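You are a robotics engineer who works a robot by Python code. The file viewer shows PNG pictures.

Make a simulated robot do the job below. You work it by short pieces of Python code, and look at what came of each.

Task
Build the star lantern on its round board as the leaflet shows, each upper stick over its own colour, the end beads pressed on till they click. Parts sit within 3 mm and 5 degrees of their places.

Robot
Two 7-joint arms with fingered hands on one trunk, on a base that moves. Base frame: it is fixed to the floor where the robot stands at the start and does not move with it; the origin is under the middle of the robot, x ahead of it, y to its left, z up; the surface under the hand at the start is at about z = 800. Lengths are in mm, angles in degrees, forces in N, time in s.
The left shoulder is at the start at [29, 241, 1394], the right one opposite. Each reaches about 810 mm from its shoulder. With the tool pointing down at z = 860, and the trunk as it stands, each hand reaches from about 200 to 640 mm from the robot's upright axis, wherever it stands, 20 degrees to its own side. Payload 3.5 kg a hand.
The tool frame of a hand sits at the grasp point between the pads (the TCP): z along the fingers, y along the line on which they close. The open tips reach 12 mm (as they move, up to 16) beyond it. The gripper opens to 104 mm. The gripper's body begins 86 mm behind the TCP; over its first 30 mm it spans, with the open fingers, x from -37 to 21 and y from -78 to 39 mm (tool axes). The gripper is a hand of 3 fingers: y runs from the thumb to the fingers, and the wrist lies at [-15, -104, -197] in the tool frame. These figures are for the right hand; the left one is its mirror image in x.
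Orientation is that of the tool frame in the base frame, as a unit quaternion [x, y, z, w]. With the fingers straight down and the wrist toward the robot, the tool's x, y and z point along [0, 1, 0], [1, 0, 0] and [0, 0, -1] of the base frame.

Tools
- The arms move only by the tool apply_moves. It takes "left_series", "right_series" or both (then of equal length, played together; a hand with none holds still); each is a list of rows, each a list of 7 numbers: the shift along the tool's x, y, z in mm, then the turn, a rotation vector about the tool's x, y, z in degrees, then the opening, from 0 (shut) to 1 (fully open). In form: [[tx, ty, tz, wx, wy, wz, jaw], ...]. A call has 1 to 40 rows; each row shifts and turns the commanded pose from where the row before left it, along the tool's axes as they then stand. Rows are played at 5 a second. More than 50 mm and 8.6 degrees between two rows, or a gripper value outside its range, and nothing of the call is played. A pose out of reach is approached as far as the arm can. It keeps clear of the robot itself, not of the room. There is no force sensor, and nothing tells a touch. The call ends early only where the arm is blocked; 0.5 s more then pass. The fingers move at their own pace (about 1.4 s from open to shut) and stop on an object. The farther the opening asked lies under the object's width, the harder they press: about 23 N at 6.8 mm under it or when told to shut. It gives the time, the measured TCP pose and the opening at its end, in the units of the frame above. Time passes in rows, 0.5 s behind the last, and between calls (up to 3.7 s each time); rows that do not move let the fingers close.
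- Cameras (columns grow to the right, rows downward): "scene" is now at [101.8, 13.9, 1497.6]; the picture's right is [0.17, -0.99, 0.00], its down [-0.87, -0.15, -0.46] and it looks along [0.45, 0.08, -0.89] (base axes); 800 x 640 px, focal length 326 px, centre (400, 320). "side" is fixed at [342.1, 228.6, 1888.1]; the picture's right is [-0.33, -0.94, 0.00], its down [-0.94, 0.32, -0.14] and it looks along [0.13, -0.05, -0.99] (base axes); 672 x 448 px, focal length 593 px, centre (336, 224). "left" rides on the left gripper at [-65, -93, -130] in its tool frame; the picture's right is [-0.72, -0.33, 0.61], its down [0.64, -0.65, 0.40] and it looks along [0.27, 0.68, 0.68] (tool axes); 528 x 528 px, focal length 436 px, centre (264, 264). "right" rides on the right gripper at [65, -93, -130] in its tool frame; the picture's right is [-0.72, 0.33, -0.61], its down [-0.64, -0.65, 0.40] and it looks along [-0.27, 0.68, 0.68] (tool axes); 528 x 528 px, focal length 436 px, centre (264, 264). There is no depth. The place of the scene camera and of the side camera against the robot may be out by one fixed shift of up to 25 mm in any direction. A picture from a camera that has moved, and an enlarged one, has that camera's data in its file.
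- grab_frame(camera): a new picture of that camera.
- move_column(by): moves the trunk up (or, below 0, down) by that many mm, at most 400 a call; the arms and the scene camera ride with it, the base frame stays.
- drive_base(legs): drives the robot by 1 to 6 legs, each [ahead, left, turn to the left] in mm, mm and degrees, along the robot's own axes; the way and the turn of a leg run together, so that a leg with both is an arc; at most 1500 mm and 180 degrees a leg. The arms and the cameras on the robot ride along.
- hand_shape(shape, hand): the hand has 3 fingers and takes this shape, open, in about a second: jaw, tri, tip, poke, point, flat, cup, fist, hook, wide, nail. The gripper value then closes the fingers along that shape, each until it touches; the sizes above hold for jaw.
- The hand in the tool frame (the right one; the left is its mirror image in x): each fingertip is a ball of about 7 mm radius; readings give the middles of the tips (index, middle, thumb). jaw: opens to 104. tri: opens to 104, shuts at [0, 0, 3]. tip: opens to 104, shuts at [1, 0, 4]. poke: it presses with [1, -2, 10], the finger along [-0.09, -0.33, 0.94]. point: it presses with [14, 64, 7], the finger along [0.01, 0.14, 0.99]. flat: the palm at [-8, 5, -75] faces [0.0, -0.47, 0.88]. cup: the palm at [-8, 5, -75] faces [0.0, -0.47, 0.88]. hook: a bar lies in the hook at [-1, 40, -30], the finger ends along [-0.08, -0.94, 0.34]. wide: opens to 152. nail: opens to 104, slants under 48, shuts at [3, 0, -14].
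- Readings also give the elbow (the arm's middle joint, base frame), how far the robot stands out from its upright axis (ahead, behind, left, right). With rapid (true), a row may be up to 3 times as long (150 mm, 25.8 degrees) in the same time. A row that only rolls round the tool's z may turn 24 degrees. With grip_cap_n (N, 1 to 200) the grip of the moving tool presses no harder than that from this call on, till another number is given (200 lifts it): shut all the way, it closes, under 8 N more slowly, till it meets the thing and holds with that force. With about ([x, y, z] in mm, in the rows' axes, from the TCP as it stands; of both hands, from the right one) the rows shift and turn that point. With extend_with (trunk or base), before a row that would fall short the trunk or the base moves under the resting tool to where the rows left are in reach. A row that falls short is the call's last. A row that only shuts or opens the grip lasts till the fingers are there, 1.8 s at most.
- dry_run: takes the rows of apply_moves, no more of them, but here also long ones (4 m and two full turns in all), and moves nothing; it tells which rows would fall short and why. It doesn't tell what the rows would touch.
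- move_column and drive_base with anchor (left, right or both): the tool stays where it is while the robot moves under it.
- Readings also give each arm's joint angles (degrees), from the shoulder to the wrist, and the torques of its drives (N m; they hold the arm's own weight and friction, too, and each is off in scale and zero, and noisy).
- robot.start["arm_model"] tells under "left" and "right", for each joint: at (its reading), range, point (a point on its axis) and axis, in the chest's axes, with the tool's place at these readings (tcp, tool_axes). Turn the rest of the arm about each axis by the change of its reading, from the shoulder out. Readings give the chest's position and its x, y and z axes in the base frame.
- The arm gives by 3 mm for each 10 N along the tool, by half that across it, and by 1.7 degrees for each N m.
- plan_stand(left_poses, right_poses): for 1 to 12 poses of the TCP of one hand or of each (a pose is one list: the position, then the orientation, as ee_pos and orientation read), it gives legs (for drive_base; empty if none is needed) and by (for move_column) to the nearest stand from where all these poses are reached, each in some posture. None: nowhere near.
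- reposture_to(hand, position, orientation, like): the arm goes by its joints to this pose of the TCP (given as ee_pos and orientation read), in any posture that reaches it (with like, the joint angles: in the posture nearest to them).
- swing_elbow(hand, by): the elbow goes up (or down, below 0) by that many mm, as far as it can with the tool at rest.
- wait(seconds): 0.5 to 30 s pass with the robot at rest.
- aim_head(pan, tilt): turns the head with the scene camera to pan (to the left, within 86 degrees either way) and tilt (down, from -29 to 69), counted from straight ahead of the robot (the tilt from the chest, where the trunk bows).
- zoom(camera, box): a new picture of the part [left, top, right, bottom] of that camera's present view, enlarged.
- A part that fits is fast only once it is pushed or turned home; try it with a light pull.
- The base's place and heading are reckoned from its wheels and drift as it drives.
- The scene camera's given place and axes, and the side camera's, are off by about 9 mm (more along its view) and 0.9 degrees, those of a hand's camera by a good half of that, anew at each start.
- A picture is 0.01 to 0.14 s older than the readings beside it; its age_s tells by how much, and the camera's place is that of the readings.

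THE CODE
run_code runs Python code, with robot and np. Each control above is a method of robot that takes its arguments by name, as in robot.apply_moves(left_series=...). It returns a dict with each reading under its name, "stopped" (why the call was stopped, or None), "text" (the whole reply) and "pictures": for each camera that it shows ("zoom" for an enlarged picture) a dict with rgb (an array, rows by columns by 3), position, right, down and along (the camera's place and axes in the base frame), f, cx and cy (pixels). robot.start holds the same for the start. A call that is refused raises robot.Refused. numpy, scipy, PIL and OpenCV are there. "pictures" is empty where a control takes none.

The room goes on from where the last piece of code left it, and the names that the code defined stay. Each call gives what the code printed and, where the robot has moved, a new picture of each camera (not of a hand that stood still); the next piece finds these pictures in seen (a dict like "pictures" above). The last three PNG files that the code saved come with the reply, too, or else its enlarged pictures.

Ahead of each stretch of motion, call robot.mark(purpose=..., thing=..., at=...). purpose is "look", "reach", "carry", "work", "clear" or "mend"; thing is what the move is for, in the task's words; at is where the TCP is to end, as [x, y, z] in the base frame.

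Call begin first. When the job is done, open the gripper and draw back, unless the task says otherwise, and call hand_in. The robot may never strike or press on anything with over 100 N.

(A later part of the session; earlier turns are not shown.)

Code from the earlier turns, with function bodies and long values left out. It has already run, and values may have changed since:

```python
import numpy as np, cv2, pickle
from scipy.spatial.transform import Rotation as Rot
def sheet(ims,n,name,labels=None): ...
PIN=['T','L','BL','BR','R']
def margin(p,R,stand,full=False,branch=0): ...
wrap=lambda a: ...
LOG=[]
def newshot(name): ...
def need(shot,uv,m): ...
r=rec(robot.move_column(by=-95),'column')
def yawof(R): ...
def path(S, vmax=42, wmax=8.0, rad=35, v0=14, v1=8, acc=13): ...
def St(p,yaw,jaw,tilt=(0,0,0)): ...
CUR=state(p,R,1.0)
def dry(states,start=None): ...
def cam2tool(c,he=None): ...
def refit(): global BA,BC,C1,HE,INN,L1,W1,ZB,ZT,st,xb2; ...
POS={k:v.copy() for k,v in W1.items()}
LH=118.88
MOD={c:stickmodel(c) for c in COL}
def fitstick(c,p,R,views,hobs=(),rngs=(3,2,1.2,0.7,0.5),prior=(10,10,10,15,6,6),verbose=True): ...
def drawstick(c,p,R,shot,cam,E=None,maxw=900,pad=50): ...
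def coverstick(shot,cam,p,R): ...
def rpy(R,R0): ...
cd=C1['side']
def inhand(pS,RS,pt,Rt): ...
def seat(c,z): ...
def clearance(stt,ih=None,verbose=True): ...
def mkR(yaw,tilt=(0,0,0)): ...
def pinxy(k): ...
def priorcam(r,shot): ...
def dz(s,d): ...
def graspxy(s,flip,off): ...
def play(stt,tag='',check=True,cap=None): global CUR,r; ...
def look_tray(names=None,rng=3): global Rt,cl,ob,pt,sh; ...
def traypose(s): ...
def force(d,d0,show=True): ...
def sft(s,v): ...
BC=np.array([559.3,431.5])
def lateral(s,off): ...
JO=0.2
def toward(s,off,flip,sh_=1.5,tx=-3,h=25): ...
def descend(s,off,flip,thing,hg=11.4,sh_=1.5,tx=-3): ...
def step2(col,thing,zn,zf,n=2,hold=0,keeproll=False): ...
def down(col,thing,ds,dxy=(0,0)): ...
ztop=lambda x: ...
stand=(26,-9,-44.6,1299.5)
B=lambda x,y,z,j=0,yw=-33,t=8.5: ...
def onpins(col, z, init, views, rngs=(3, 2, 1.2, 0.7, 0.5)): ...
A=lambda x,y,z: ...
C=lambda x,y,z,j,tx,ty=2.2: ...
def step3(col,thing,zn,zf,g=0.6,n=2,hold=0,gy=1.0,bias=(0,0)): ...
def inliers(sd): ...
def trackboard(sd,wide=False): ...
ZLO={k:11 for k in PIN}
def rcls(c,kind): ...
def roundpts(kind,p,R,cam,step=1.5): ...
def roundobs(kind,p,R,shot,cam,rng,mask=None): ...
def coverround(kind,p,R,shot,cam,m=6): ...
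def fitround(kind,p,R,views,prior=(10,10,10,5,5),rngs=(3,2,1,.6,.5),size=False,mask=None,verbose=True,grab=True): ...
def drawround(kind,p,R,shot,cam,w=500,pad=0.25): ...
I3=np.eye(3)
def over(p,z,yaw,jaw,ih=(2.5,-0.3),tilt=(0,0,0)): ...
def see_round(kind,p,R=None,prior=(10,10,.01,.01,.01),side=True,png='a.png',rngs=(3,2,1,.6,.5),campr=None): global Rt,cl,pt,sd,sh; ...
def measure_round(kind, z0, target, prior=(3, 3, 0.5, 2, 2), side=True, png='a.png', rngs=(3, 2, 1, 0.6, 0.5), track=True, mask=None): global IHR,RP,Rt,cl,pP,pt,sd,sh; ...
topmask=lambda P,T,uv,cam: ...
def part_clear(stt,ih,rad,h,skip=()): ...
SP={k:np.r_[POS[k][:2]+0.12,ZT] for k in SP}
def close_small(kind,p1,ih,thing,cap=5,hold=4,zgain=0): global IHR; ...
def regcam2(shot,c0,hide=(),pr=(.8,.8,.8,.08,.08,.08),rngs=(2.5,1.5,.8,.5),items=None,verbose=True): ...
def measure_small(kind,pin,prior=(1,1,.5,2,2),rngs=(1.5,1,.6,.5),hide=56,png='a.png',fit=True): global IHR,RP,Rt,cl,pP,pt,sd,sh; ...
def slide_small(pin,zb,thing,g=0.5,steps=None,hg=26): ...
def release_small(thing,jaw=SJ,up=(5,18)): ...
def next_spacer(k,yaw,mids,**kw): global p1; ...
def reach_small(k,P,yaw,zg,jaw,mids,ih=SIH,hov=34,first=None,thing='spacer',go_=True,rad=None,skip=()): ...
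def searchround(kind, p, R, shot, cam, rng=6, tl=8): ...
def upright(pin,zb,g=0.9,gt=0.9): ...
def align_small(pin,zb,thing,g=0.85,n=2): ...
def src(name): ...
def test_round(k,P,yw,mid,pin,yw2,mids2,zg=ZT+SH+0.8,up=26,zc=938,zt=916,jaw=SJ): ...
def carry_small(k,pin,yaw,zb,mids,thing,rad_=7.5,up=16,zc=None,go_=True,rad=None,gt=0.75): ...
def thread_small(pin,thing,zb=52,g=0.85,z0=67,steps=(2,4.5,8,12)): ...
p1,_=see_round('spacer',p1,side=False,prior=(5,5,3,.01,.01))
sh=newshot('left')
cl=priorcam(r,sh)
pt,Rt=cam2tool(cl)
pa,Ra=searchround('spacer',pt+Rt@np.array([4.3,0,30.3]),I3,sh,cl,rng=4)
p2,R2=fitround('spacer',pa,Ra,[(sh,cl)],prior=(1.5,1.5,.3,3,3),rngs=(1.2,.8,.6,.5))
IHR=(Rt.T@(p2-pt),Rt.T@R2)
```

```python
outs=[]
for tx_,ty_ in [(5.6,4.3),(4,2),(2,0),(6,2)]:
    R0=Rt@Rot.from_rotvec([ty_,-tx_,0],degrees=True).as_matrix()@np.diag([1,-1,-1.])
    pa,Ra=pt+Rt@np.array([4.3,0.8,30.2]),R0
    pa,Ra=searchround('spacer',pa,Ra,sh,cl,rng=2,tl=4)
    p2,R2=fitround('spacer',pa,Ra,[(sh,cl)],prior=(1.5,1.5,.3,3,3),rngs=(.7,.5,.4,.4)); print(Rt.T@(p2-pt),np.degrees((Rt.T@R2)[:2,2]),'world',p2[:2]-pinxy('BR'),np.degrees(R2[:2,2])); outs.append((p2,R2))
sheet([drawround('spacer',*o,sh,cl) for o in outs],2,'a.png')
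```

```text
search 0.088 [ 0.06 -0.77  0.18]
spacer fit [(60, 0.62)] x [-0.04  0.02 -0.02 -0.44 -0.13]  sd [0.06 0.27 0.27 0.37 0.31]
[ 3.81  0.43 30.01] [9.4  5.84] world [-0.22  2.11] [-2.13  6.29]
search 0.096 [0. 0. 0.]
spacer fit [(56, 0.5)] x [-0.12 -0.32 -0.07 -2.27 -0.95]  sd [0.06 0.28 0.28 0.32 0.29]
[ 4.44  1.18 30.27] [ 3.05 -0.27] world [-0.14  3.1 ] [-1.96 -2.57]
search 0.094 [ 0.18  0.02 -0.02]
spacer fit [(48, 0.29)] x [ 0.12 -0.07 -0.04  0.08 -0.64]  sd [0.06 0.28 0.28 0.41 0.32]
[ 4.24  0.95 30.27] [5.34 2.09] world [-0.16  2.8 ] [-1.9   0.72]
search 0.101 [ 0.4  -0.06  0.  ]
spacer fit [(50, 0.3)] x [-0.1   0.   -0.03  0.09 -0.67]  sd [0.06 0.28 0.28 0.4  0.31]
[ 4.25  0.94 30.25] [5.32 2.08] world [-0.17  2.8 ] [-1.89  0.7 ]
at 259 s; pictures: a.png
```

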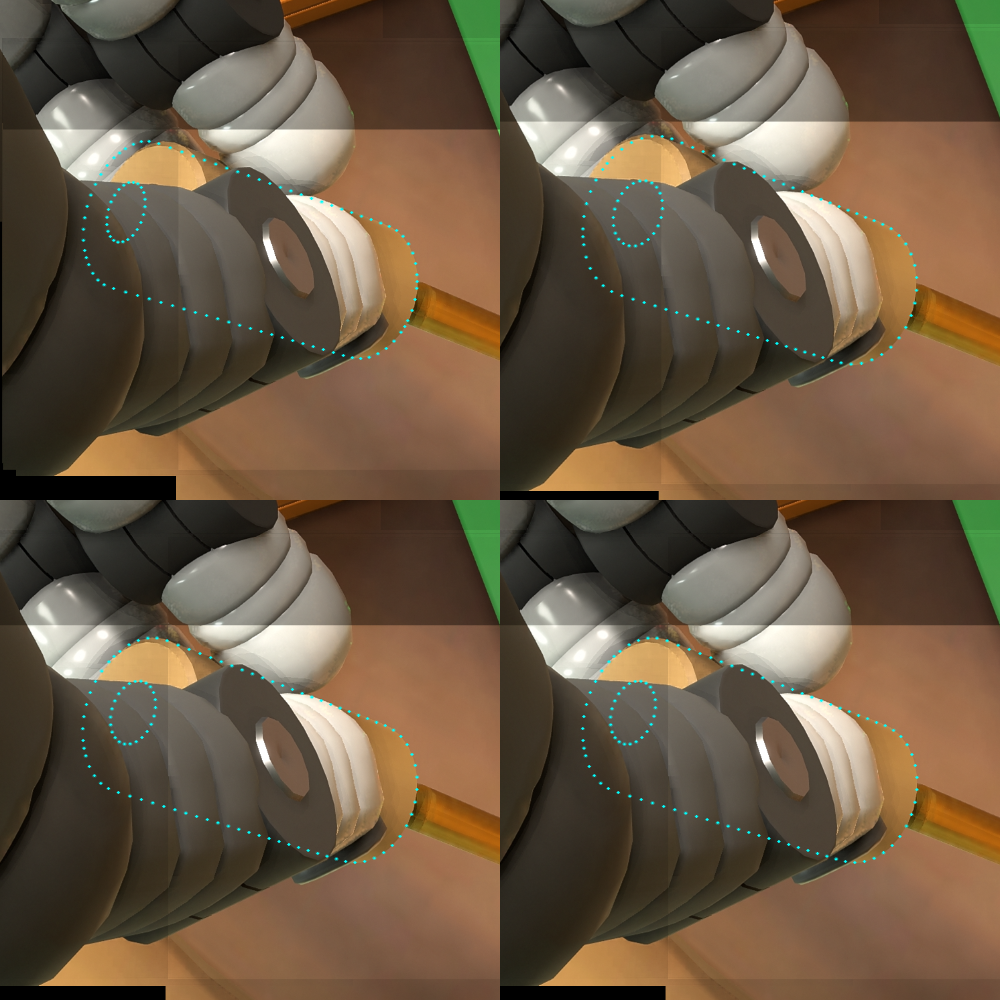

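```python
pP,RP=outs[3]; IHR=(Rt.T@(pP-pt),Rt.T@RP)
align_small('BR',67.3,'spacer',g=0.7,n=2)
measure_small('spacer','BR',prior=(.7,.7,.3,1,1),rngs=(.6,.5,.4))
```

```text
align (2) t 259.9 stop None w 3.2 J [-59, 10, 50, 132, 9, -73, 69] elb [96, 367, 1150] chz 1300.2 
   tips [[-6.5, 4.9, 2.7], [10.9, 10.5, 3.5], [-0.9, -9.1, 2.9]] tq [-5.15, 2.6, 4.45, 2.93, -0.63, 0.2]
   cmd [443.17 379.04 914.4   44.84  -2.04   5.32  -0.09   0.  ] err [-1.77 -0.84 -1.5 ] [-0.17 -0.18 -0.  ]
board still 79 65 [-0.26 -0.1 ]
reg2 [ 0.35  0.35  0.95  0.02 -0.01  0.03] [(38, 0.64), (137, 0.45), (128, 0.58), (89, 0.49), (120, 0.26), (247, 0.53)] sd [0.28 0.28 0.25]
spacer fit [(57, 0.32)] x [-0.    0.08  0.04  0.46  0.17]  sd [0.04 0.24 0.25 0.26 0.22]
in hand [ 4.25  0.86 30.2 ] tool-cmd [-0.91  0.35 -3.5 ] | bottom err [-0.22 -1.02] z 66.39 axis [-0.05  0.51]
at 260 s; pictures: scene, left, side, a.png
```

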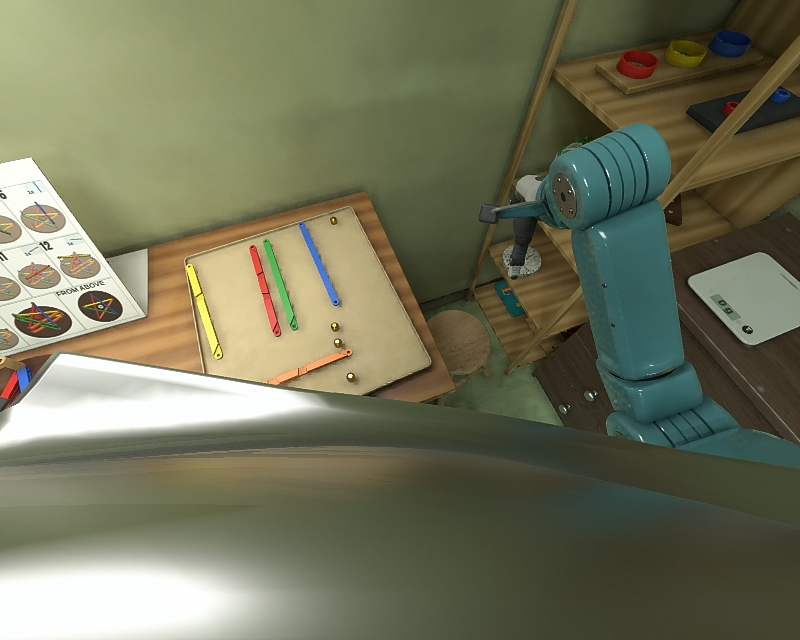

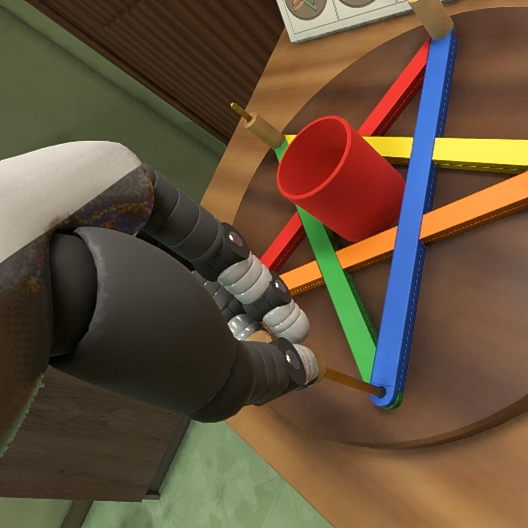

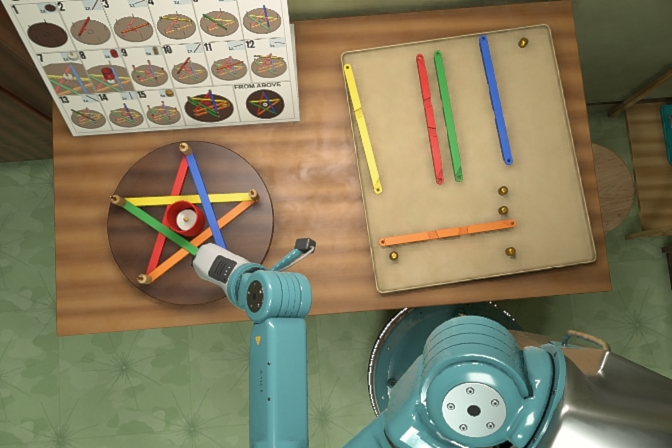

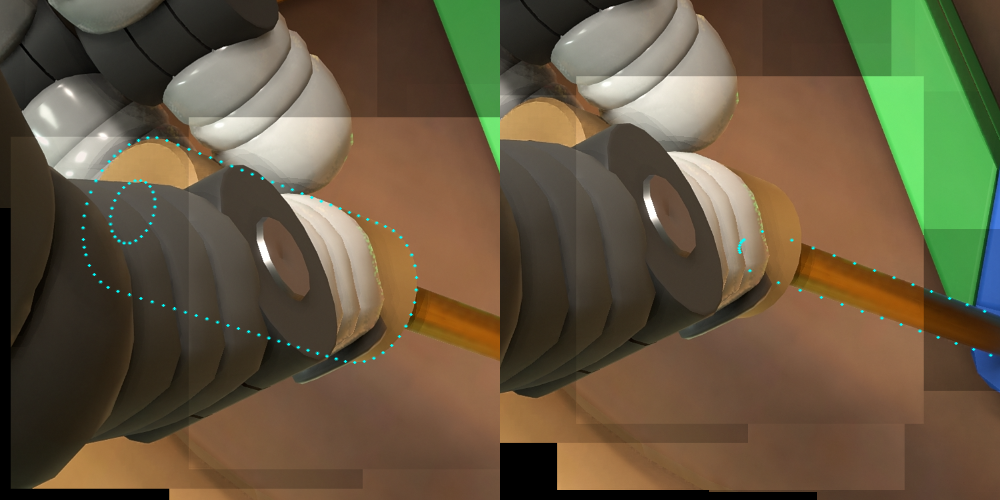

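```python
slide_small('BR',53,'spacer',g=0.8,hg=6,steps=(0.8,3,6,10))
measure_small('spacer','BR',hide=40,prior=(1,1,.3,2,2),rngs=(1,.6,.5,.4))
```

```text
slide (5) t 261.4 stop None w 4.0 J [-58, 10, 48, 130, 7, -72, 70] elb [98, 363, 1144] chz 1298.5 
   tips [[-6.5, 4.9, 2.7], [10.9, 10.5, 3.5], [0.0, -10.2, 2.5]] tq [-5.1, 2.13, 3.73, 3.55, -0.26, 0.19]
   cmd [443.34 379.82 901.01  44.84  -2.04   5.32  -0.09   0.  ] err [-2.84  0.08 -3.01] [-0.23 -0.03 -0.  ]
force on hand [ 1.4   2.1  -0.75] sd [0.8  0.64 1.3 ] res [-0.13 -0.23 -0.05  0.03 -0.02  0.    0.03]
board still 78 63 [-0.26 -0.11]
reg2 [-0.12 -0.53  1.59  0.04 -0.03 -0.01] [(28, 0.24), (132, 0.44), (124, 0.58), (87, 0.5), (114, 0.25), (247, 0.5)] sd [0.29 0.29 0.26]
spacer fit [(50, 0.27)] x [-0.21  0.62  0.06 -3.93 -1.78]  sd [0.05 0.28 0.27 0.35 0.25]
in hand [ 5.38  2.35 30.27] tool-cmd [-0.86  0.3  -3.65] | bottom err [0.22 1.63] z 52.97 axis [-1.49 -3.67]
at 261 s; pictures: scene, left, side, a.png
```

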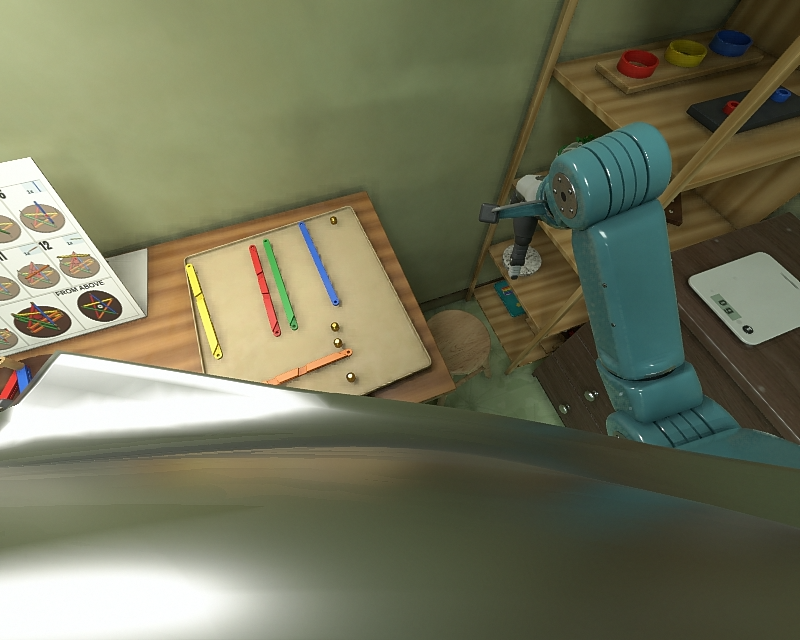

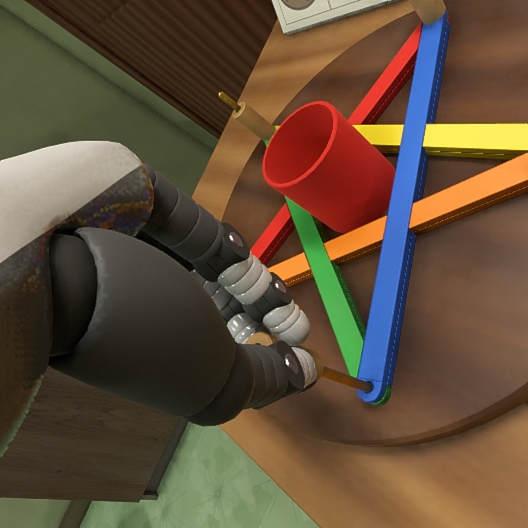

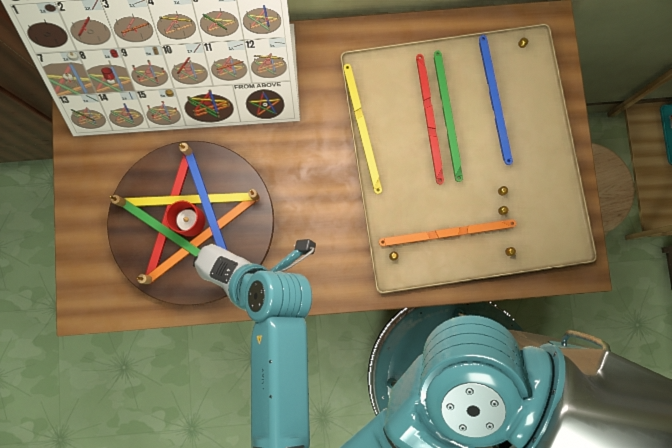

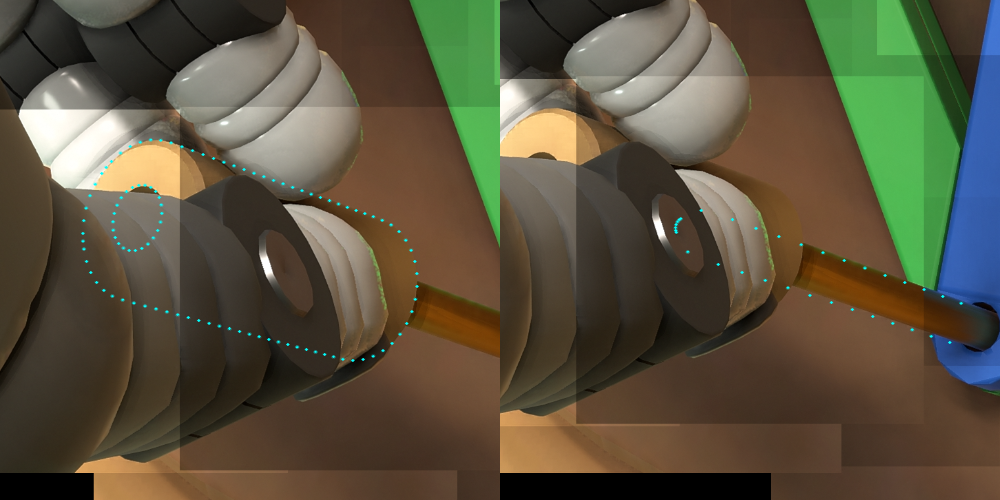

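```python
t=sft(CUR,[0.5,0.8,ZB+10.2-pP[2]]); h=CUR[2]-t[2]; robot.mark(purpose="carry",thing='spacer',at=list(t[:3]))
play([dz(t,h-d) for d in [2,6,12,20,29,h-6,h-2]]+[t],'slide',check=False); force(LOG[-1],LOG[-2])
measure_small('spacer','BR',hide=0,prior=(1,1,.3,2,2),rngs=(1,.6,.5,.4))
```

```text
slide (8) t 263.5 stop None w 3.6 J [-54, 9, 44, 122, 2, -66, 70] elb [100, 350, 1124] chz 1298.5 
   tips [[-6.5, 4.9, 2.7], [10.8, 12.1, 5.1], [0.0, -10.2, 2.5]] tq [-4.97, 2.12, 3.97, 3.56, -0.34, 0.29]
   cmd [443.84 380.62 858.23  44.84  -2.04   5.32  -0.09   0.  ] err [-0.44 -1.32 -3.13] [-0.17 -0.18 -0.  ]
force on hand [-0.53 -0.29  0.05] sd [0.83 0.66 1.36] res [ 0.05 -0.19  0.06  0.   -0.    0.03 -0.02]
board still 80 73 [-0.17 -0.08]
reg2 [-0.17  0.28  2.15 -0.05 -0.06  0.01] [(20, 0.22), (92, 0.49), (127, 0.51), (86, 0.36), (90, 0.33), (199, 0.39)] sd [0.27 0.27 0.26]
spacer fit [(56, 1.25)] x [-0.16  0.03  0.07  0.08 -0.93]  sd [0.05 0.28 0.27 0.35 0.31]
in hand [ 5.81  2.23 30.23] tool-cmd [-0.33  0.51 -4.46] | bottom err [0.89 2.83] z 9.45 axis [-0.81 -4.24]
at 263 s; pictures: scene, left, side, a.png
```

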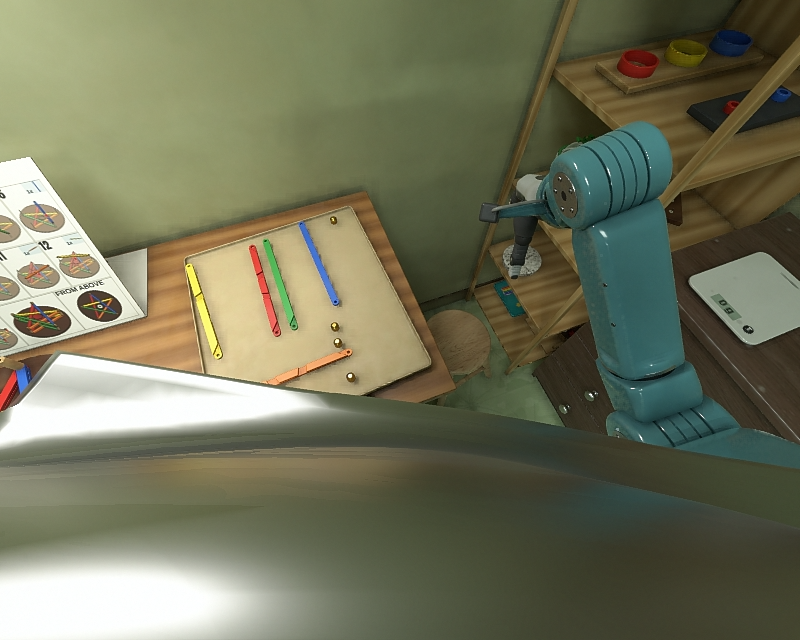

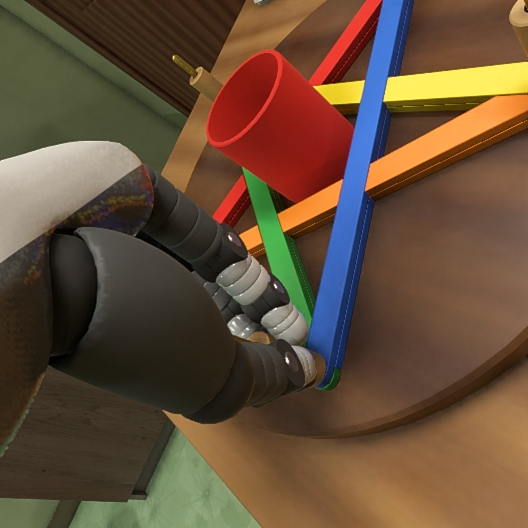

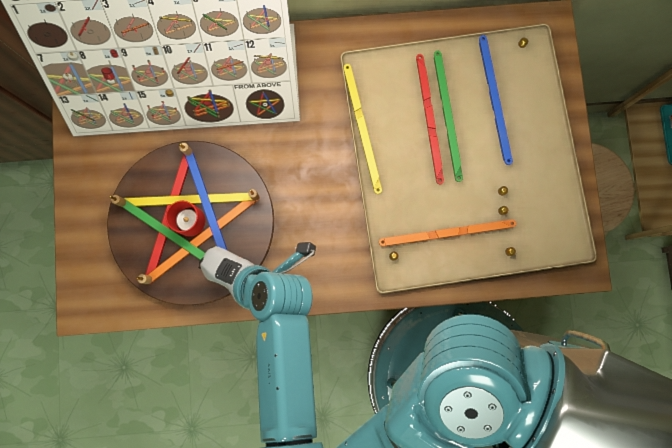

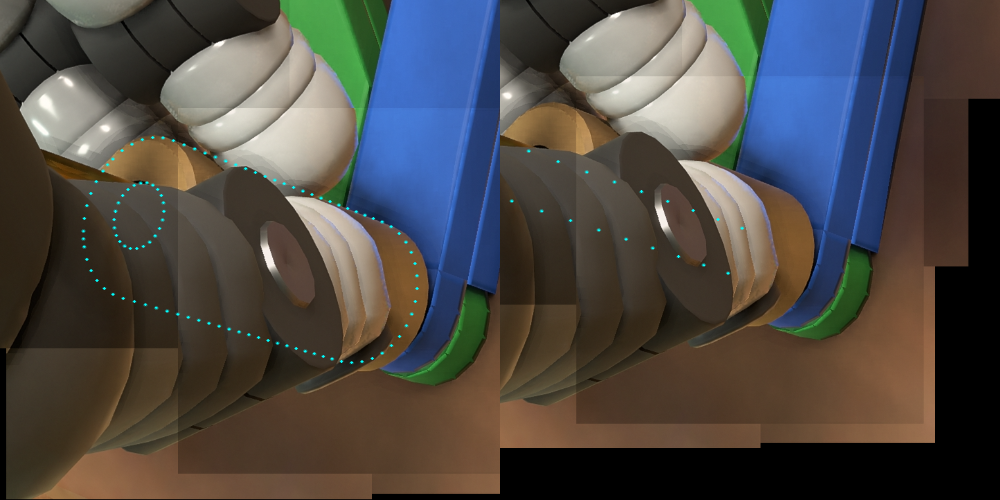

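```python
ORDER='ROYGB'
def gripcheck(s,flip,off,jawopen=5):
    col=s[0]; p0,R0=traypose(s); w=toward(s,off,flip,0,0,13); Rw=mkR(w[3],w[4:7]); ih=inhand(p0,R0,w[:3],Rw)
    ps,Rs=seat(col,ZB+45); Rt_=Rs@ih[1].T; pt_=ps-Rt_@ih[0]; out={}
    for nm,tp in dict(idx=(-6,12+jawopen,4),mid=(11,12+jawopen,4),th=(0,-12-jawopen,3)).items():
        P=pt_+Rt_@np.array(tp,float); d={'shade':np.linalg.norm(P[:2]-BC)-27.3-7}
        for c in ORDER[:ORDER.index(col)]:
            pc,Rc=seat(c,ZB+45); q=Rc.T@(P-pc); d[c]=np.hypot(max(abs(q[0])-LH,0),q[1])-14
        k=min(d,key=d.get); out[nm]=(round(float((Rs.T@(P-ps))[0])),k,round(float(d[k]),1))
    print(s,flip,off,'pick yaw %.0f place yaw %.0f'%(w[3],yawof(Rt_)),'stick centre in tool x %.0f'%ih[0][0],out,'margins',round(margin(w[:3],Rw,stand)),round(margin(pt_,Rt_,stand)))
for s,fl,offs in [('R2',1,(52,56,-52)),('R2',0,(52,-52)),('O2',0,(-54,-60,54)),('O2',1,(-54,54)),('Y1',1,(54,60,-54,-60)),('Y1',0,(54,-54)),('G1',0,(-58,-64,58,64)),('G1',1,(-60,60)),('B2',0,(-58,-62,62)),('B2',1,(-62,62))]:
    for off in offs: gripcheck(s,fl,off)
```

```text
R2 1 52 pick yaw 79 place yaw 55 stick centre in tool x 52 {'idx': (-58, 'shade', 46.1), 'mid': (-41, 'shade', 34.8), 'th': (-52, 'shade', 22.0)} margins 23 42
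R2 1 56 pick yaw 79 place yaw 55 stick centre in tool x 56 {'idx': (-62, 'shade', 49.0), 'mid': (-45, 'shade', 37.2), 'th': (-56, 'shade', 25.7)} margins 20 42
R2 1 -52 pick yaw 79 place yaw 55 stick centre in tool x -52 {'idx': (46, 'shade', 37.9), 'mid': (63, 'shade', 49.7), 'th': (52, 'shade', 22.0)} margins 11 40
R2 0 52 pick yaw -101 place yaw -125 stick centre in tool x -52 {'idx': (-46, 'shade', 16.5), 'mid': (-63, 'shade', 32.3), 'th': (-52, 'shade', 41.8)} margins 34 -73
R2 0 -52 pick yaw -101 place yaw -125 stick centre in tool x 52 {'idx': (58, 'shade', 27.6), 'mid': (41, 'shade', 12.1), 'th': (52, 'shade', 41.8)} margins 59 -52
O2 0 -54 pick yaw -12 place yaw 19 stick centre in tool x 54 {'idx': (60, 'shade', 29.5), 'mid': (43, 'shade', 13.8), 'th': (54, 'shade', 43.2)} margins 16 33
O2 0 -60 pick yaw -12 place yaw 19 stick centre in tool x 60 {'idx': (66, 'shade', 35.2), 'mid': (49, 'shade', 19.3), 'th': (60, 'shade', 47.5)} margins 16 33
O2 0 54 pick yaw -12 place yaw 19 stick centre in tool x -54 {'idx': (-48, 'R', 13.9), 'mid': (-65, 'R', 3.9), 'th': (-54, 'R', 37.9)} margins 14 34
O2 1 -54 pick yaw 168 place yaw -161 stick centre in tool x -54 {'idx': (48, 'shade', 39.2), 'mid': (65, 'shade', 51.3), 'th': (54, 'shade', 23.9)} margins 47 20
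O2 1 54 pick yaw 168 place yaw -161 stick centre in tool x 54 {'idx': (-60, 'R', 34.4), 'mid': (-43, 'shade', 36.0), 'th': (-54, 'R', 10.4)} margins 43 14
Y1 1 54 pick yaw 84 place yaw -17 stick centre in tool x 54 {'idx': (-60, 'O', 34.4), 'mid': (-43, 'shade', 36.0), 'th': (-54, 'O', 10.4)} margins 26 42
Y1 1 60 pick yaw 84 place yaw -17 stick centre in tool x 60 {'idx': (-66, 'O', 30.8), 'mid': (-49, 'shade', 39.8), 'th': (-60, 'O', 6.9)} margins 27 41
Y1 1 -54 pick yaw 84 place yaw -17 stick centre in tool x -54 {'idx': (48, 'R', 10.2), 'mid': (65, 'R', 26.4), 'th': (54, 'R', 5.4)} margins 14 44
Y1 1 -60 pick yaw 84 place yaw -17 stick centre in tool x -60 {'idx': (54, 'R', 15.9), 'mid': (71, 'R', 32.1), 'th': (60, 'R', 11.1)} margins 14 43
Y1 0 54 pick yaw -96 place yaw 163 stick centre in tool x -54 {'idx': (-48, 'O', 13.9), 'mid': (-65, 'O', 3.9), 'th': (-54, 'O', 37.9)} margins 29 29
Y1 0 -54 pick yaw -96 place yaw 163 stick centre in tool x 54 {'idx': (60, 'R', 11.1), 'mid': (43, 'R', -5.0), 'th': (54, 'R', 15.9)} margins 54 -38
G1 0 -58 pick yaw -101 place yaw -53 stick centre in tool x 58 {'idx': (64, 'O', 14.9), 'mid': (47, 'O', -1.2), 'th': (58, 'O', 19.7)} margins 58 28
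G1 0 -64 pick yaw -101 place yaw -53 stick centre in tool x 64 {'idx': (70, 'O', 20.6), 'mid': (53, 'O', 4.5), 'th': (64, 'O', 25.4)} margins 56 28
G1 0 58 pick yaw -101 place yaw -53 stick centre in tool x -58 {'idx': (-52, 'R', 3.5), 'mid': (-69, 'Y', 1.6), 'th': (-58, 'R', 19.7)} margins 29 -20
G1 0 64 pick yaw -101 place yaw -53 stick centre in tool x -64 {'idx': (-58, 'Y', 8.0), 'mid': (-75, 'Y', -2.0), 'th': (-64, 'R', 25.4)} margins 26 -25
G1 1 -60 pick yaw 79 place yaw 127 stick centre in tool x -60 {'idx': (54, 'O', 15.9), 'mid': (71, 'O', 32.1), 'th': (60, 'O', 11.1)} margins 9 37
G1 1 60 pick yaw 79 place yaw 127 stick centre in tool x 60 {'idx': (-66, 'R', 27.3), 'mid': (-49, 'R', 11.2), 'th': (-60, 'Y', 6.9)} margins -15 39
B2 0 -58 pick yaw -100 place yaw 91 stick centre in tool x 58 {'idx': (64, 'R', 4.5), 'mid': (47, 'Y', -1.2), 'th': (58, 'Y', 19.7)} margins 61 38
B2 0 -62 pick yaw -100 place yaw 91 stick centre in tool x 62 {'idx': (68, 'R', 2.2), 'mid': (51, 'Y', 2.6), 'th': (62, 'Y', 23.5)} margins 63 39
B2 0 62 pick yaw -100 place yaw 91 stick centre in tool x -62 {'idx': (-56, 'O', 7.3), 'mid': (-73, 'G', -0.8), 'th': (-62, 'O', 23.5)} margins -15 29
B2 1 -62 pick yaw 80 place yaw -89 stick centre in tool x -62 {'idx': (56, 'Y', 17.8), 'mid': (73, 'R', 26.7), 'th': (62, 'R', 5.7)} margins 13 -22
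B2 1 62 pick yaw 80 place yaw -89 stick centre in tool x 62 {'idx': (-68, 'O', 29.2), 'mid': (-51, 'O', 13.1), 'th': (-62, 'G', 5.7)} margins -74 22
at 263 s; pictures: none, as the robot has not moved
```

```python
release_small('spacer',jaw=0.25); ZLO['BR']=46
def to_stick(s,off,flip,thing,mids,sh_=1.5,tx=0,z1=915,go_=True,rad=None):
    tg=toward(s,off,flip,sh_,tx); ab=dz(tg,30)
    if mids: tg[3]=ab[3]=mids[-1][3]+wrap(tg[3]-mids[-1][3])
    S=[CUR,St([*CUR[:2],z1],CUR[3],JO)]+[St([x,y,z],yw,JO) for x,y,z,yw in mids]+[ab,tg]
    stt=path(S,rad=rad or [16]+[100]*len(mids)+[14],v0=16,v1=6,acc=12)
    b=clearance(stt,verbose=False); b={kk:round(v) for kk,v in b.items() if v<30}; tx_=dry(stt); print(b,len(stt),tx_.strip(),tg)
    if go_:
        assert 'every row' in tx_ and min([v for kk,v in b.items() if not (kk in PIN and np.linalg.norm(pinxy(kk)-CUR[:2])<10)]+[9])>4
        robot.mark(purpose="reach",thing=thing,at=list(tg[:3])); play(stt,'to'+s); look_tray()
    return stt
to_stick('R2',54,1,'upper red stick',[(560,180,915,60)])
```

```text
let go (3) t 265.6 stop None w 25.4 J [-56, 10, 45, 125, 4, -69, 70] elb [101, 354, 1130] chz 1298.5 
   tips [[-6.2, 20.9, 4.2], [10.5, 21.4, 3.9], [0.1, -21.0, 4.1]] tq [-5.53, 2.75, 4.5, 3.17, -0.46, 0.35]
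   cmd [443.84 380.62 876.23  44.84  -2.04   5.32  -0.09   0.25] err [-0.04 -1.02 -3.23] [-0.17 -0.18 -0.  ]
{'BR': -5} 16 every row is in reach [645.59 -56.07 828.95  78.51   0.     0.     0.     0.2 ]
toR2 (16) t 269.1 stop None w 22.8 J [41, 4, 8, 47, -36, -100, 113] elb [389, 8, 1077] chz 1300.9 
   tips [[-5.4, 16.9, 4.5], [10.6, 17.7, 3.6], [0.2, -18.0, 3.4]] tq [9.86, 1.88, -0.39, 4.48, -0.52, -0.23]
   cmd [645.59 -56.07 828.95  78.51   0.     0.     0.     0.2 ] err [-0.19  0.37 -4.35] [-0.03 -0.34  0.1 ]
tray ['Y1f', 'G1f'] [-0.74 -0.04  0.09 -0.02 -0.04 -0.03] tool-cmd [-0.2   0.82 -3.47] [ 0.03 -0.35  0.09]
at 269 s; pictures: scene, left, side, 4522_zoom.png, 4523_zoom.png, 4524_zoom.png
```

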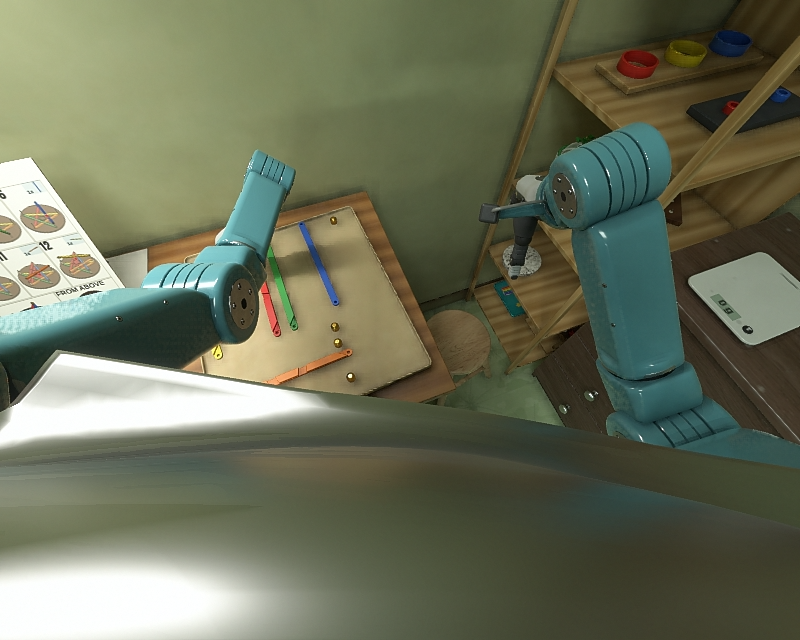

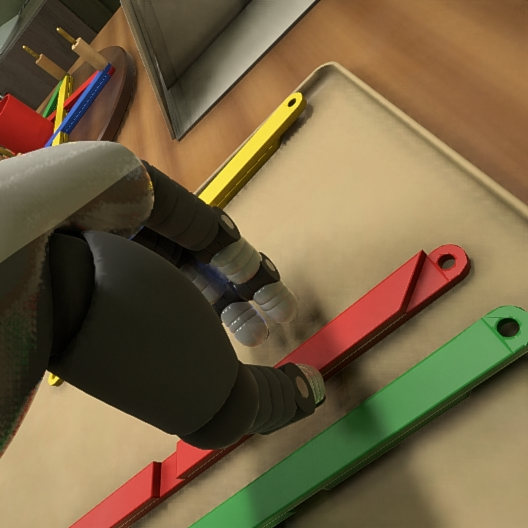

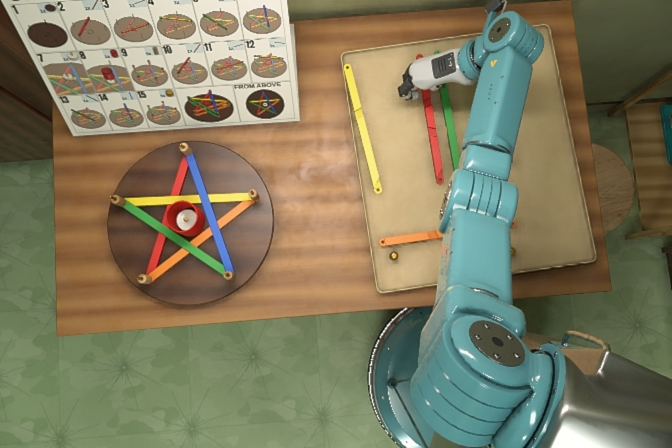

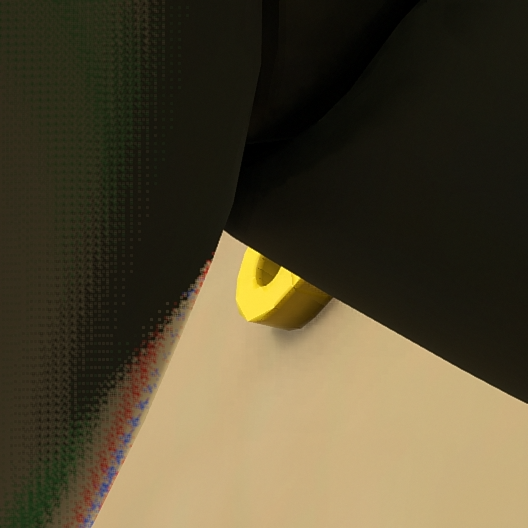

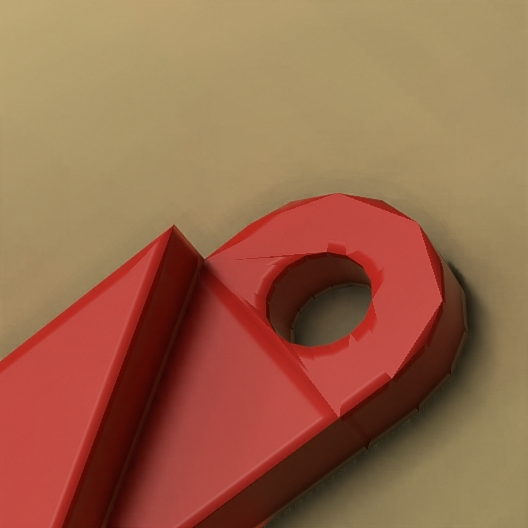

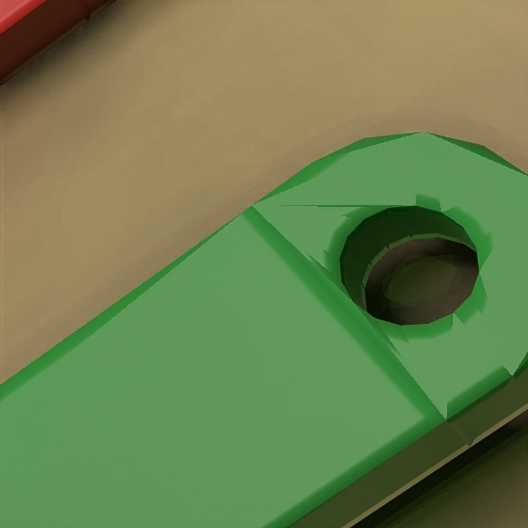

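```python
p0,R0=traypose('R2'); coverstick(sh,cl,p0,R0); sd=newshot('side'); coverstick(sd,cd,p0,R0)
p1_,R1_,E=fitstick('R',p0,R0,[(sh,cl),(sd,cd)],rngs=(2,1,.6,.5),prior=(3,3,.05,.02,.02,1),verbose=True)
print(R0.T@(p1_-p0),rpy(R1_,R0),'TCP in stick',R1_.T@(pt-p1_))
sheet([drawstick('R',p1_,R1_,sh,cl,maxw=700),drawstick('R',p1_,R1_,sd,cd,maxw=500)],2,'a.png')
```

```text
fit [(140, 0.82), (234, 0.48)] sd [0.03 0.01 0.03 0.02 0.01 0.01]
[-0.3   2.52  0.24] [ 0.   -0.02 -0.44] TCP in stick [-53.3   -5.2   21.31]
at 269 s; pictures: a.png
```

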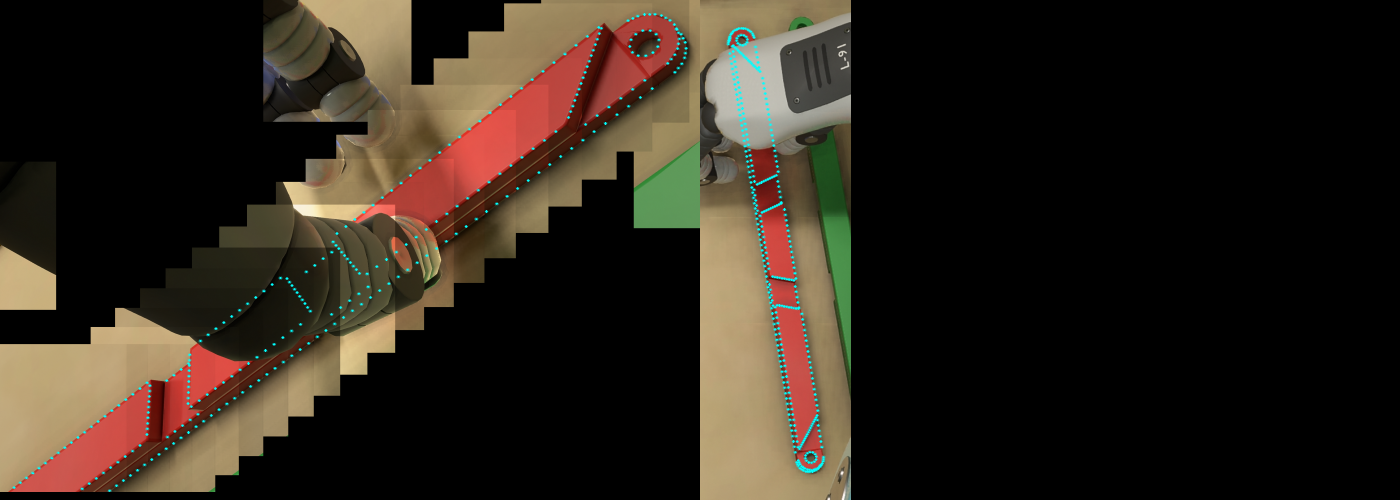

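```python
def update_pos(s,p,R):
    hs=[p+R@h for h in MOD[s[0]]['holes'].values()]
    for e in 'fn':
        k=np.argmin([np.linalg.norm(h[:2]-POS[s+e][:2]) for h in hs]); print(s+e,hs[k]-POS[s+e]); POS[s+e]=np.r_[hs[k][:2],POS[s+e][2]]
update_pos('R2',p1_,R1_)
pg,Rg=traypose('G1'); coverstick(sh,cl,pg,Rg); coverstick(sd,cd,pg,Rg)
pg1,Rg1,E=fitstick('G',pg,Rg,[(sh,cl),(sd,cd)],rngs=(2,1,.6,.5),prior=(3,3,.05,.02,.02,1),verbose=True); print('green moved',Rg.T@(pg1-pg),rpy(Rg1,Rg))
g_,yw_,a_=graspxy('R2',1,54); print('gap centre-centre',Rg1.T@(np.r_[g_,ZT]-pg1),yw_)
```

```text
R2f [-0.4  -3.43  0.21]
R2n [-0.02 -1.63  0.31]
fit [(87, 1.4), (115, 0.5)] sd [0.05 0.02 0.04 0.02 0.02 0.02]
green moved [0.13 0.03 0.19] [0.   0.01 0.1 ]
gap centre-centre [-54.5 -33.5  -0.2] 78.06629293289404
at 269 s; pictures: 4564_zoom.png, 4565_zoom.png, 4566_zoom.png
```

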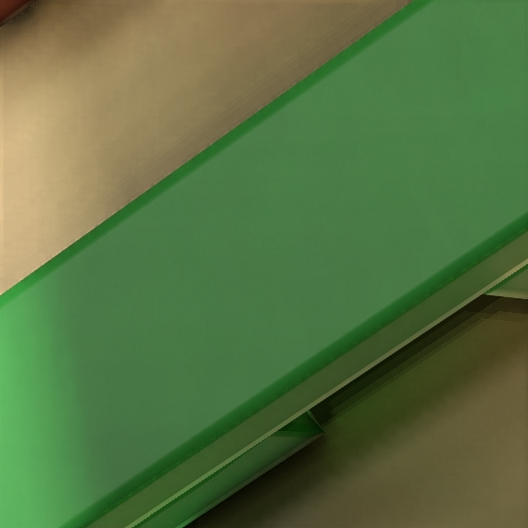

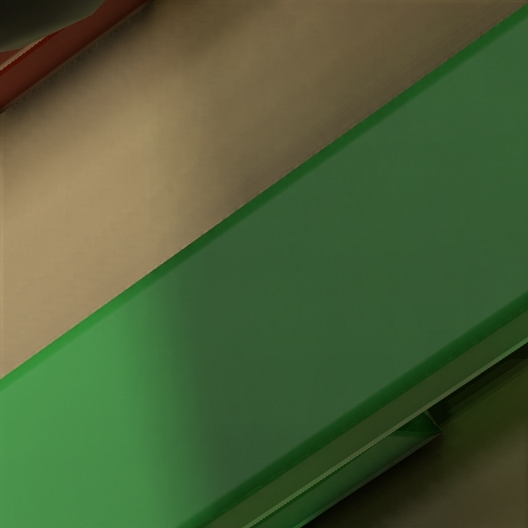

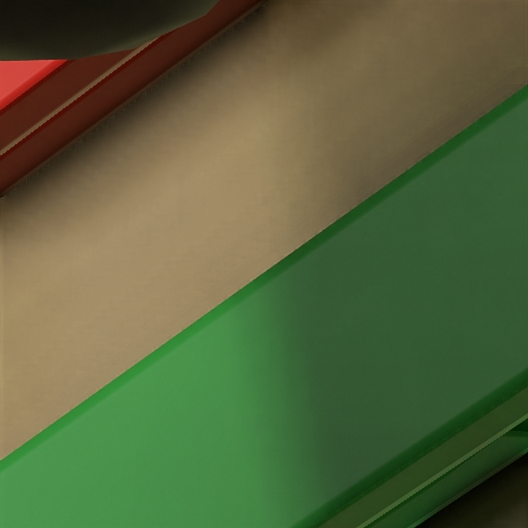

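```python
descend('R2',54,1,'upper red stick',hg=11.6,sh_=1.9,tx=0); force(LOG[-1],LOG[-2])
```

```text
down (4) t 270.2 stop None w 22.8 J [44, 4, 8, 41, -36, -97, 115] elb [392, 2, 1086] chz 1300.9 
   tips [[-5.4, 16.9, 4.5], [10.6, 17.7, 3.6], [0.2, -18.0, 3.4]] tq [10.65, 1.79, -0.54, 3.94, -0.56, -0.15]
   cmd [645.59 -59.44 819.02  78.16  -0.03   0.35   0.     0.2 ] err [-0.49 -0.26 -1.22] [-0.07 -0.22 -0.25]
tray ['Y1f', 'R2f', 'G1f'] [-0.34 -0.23 -0.2   0.01  0.04  0.04] tool-cmd [-0.14 -0.32 -2.25] [-0.01 -0.21 -0.25]
TCP in stick frame [-54.3   -0.8   12.82] want [-54.   -1.9  11.6]
force on hand [-0.35  0.2  -0.03] sd [0.52 0.49 0.85] res [ 0.59 -0.12 -0.12 -0.65 -0.02 -0.01  0.03]
at 270 s; pictures: scene, left, side, 4570_zoom.png, 4571_zoom.png, 4572_zoom.png
```

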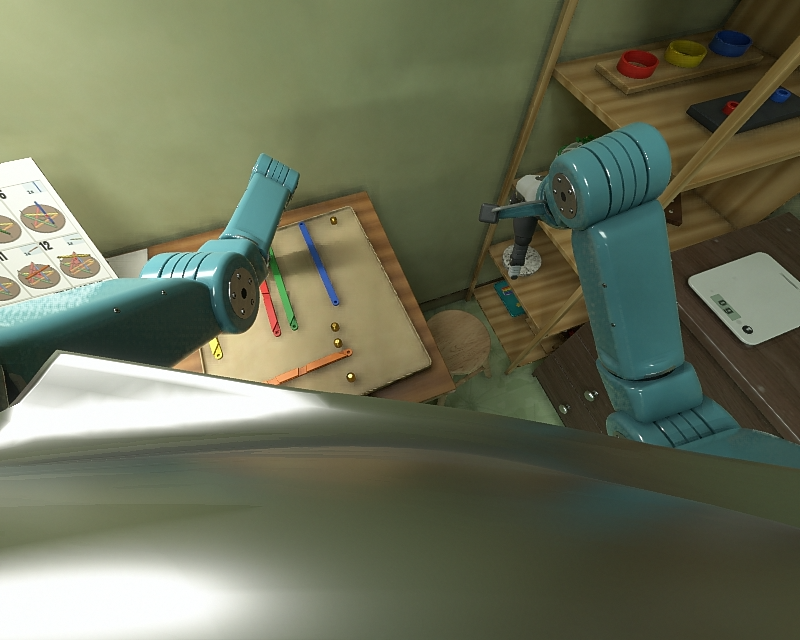

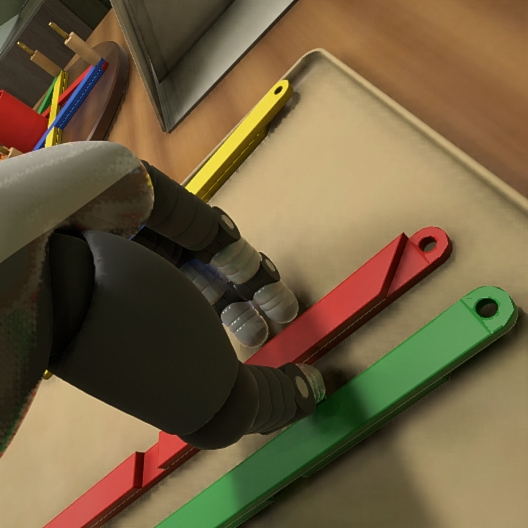

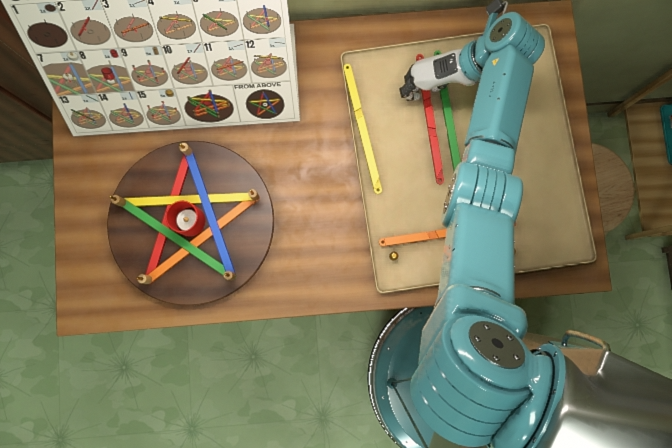

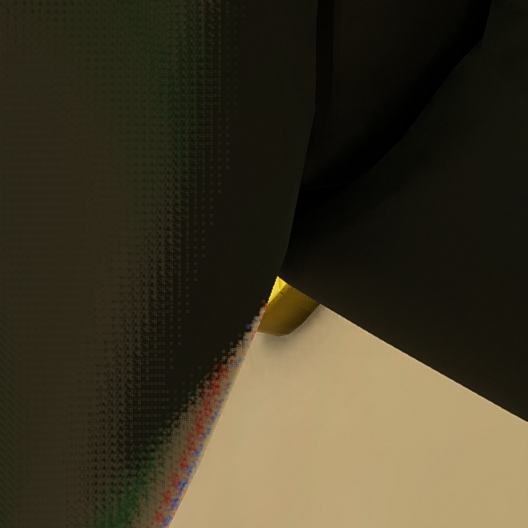

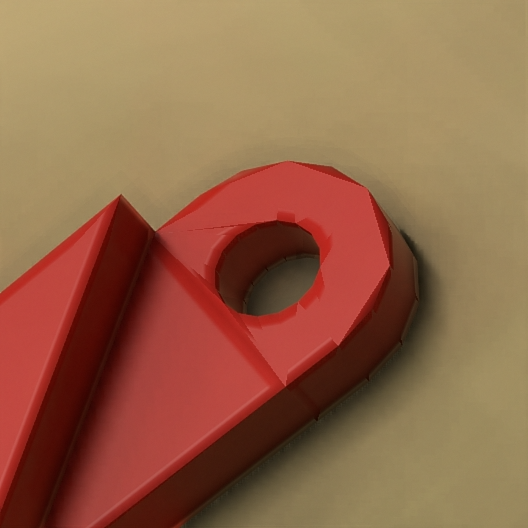

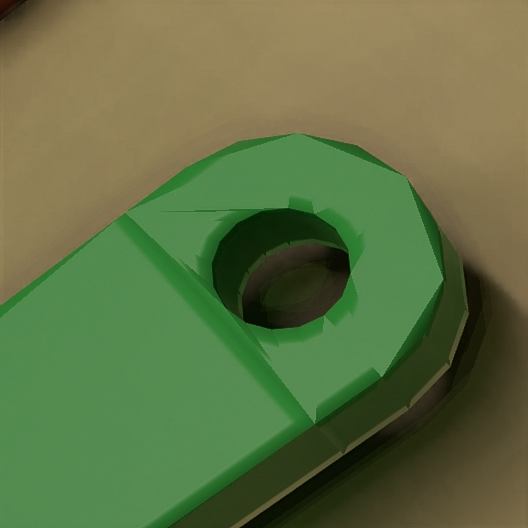

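```python
print(LOG[-1].keys())
for i,l in enumerate(LOG):
    t=l.get('tag','')
    if t.startswith(('down','close','lift')) and 'cmd' in l and l['cmd'][2]<865 and l['cmd'][1]<200:
        print(i,t,l['cmd'].round(1),np.round(l.get('p',0)-l['cmd'][:3],1) if 'p' in l else '',l.get('w'),l.get('tips'))
```

```text
dict_keys(['stopped', 'time', 'left_ee_pos', 'left_orientation', 'left_width', 'left_shape', 'left_fingertips', 'left_joint angles', 'left_joint torques', 'left_elbow', 'right_ee_pos', 'right_orientation', 'right_width', 'right_shape', 'right_fingertips', 'right_joint angles', 'right_joint torques', 'right_elbow', "left joints allow a turn about the tool's z of", 'trunk travel left (down, up)', 'robot x, y, heading', 'stands out', 'chest position', 'chest axes', 'head pan, tilt', 'tag', 'cmd'])
9 liftR1 (6 rows) [528.2  48.4 860.  -90.    0.    0.    0.    0. ]  None None
17 lift (6) [ 456.6 -231.4  860.  -102.     0.     0.     0.     0. ]  None None
26 lift (5) [ 422.7 -180.7  860.  -101.8   -0.1   -0.    -0.     0. ]  None None
50 down (4) [ 515.4 -108.   816.5 -101.7   -3.1    0.    -0.     0.2]  None None
52 close (4) [ 515.5 -107.5  815.7 -101.7    1.5    0.    -0.     0. ]  None None
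53 lift (5) [ 515.5 -107.5  862.  -101.7    1.5    0.    -0.     0. ]  None None
69 down (4) [ 598.7   -8.7  816.7 -101.6    1.5   -0.2   -0.     0.2]  None None
70 close (5) [ 598.5   -9.9  816.1 -101.6   -0.3   -0.2   -0.     0. ]  None None
71 lift (5) [ 598.5   -9.9  862.  -101.6   -0.3   -0.2   -0.     0. ]  None None
93 close (5) [447.   88.  835.8  -5.    0.    0.    0.    0. ]  None None
100 close (3) [437.8  37.2 835.8   0.    0.    0.    0.    0. ]  None None
107 close (4) [428.2 -10.6 835.8  10.    0.    0.    0.    0. ]  None None
114 close (4) [360.   49.6 835.8  45.    0.    0.    0.    0. ]  None None
120 close (3) [340.5 106.  835.7  45.    0.    0.    0.    0. ]  None None
127 down (4) [645.6 -59.4 819.   78.2  -0.    0.3   0.    0.2]  None None
at 270 s; pictures: none, as the robot has not moved
```

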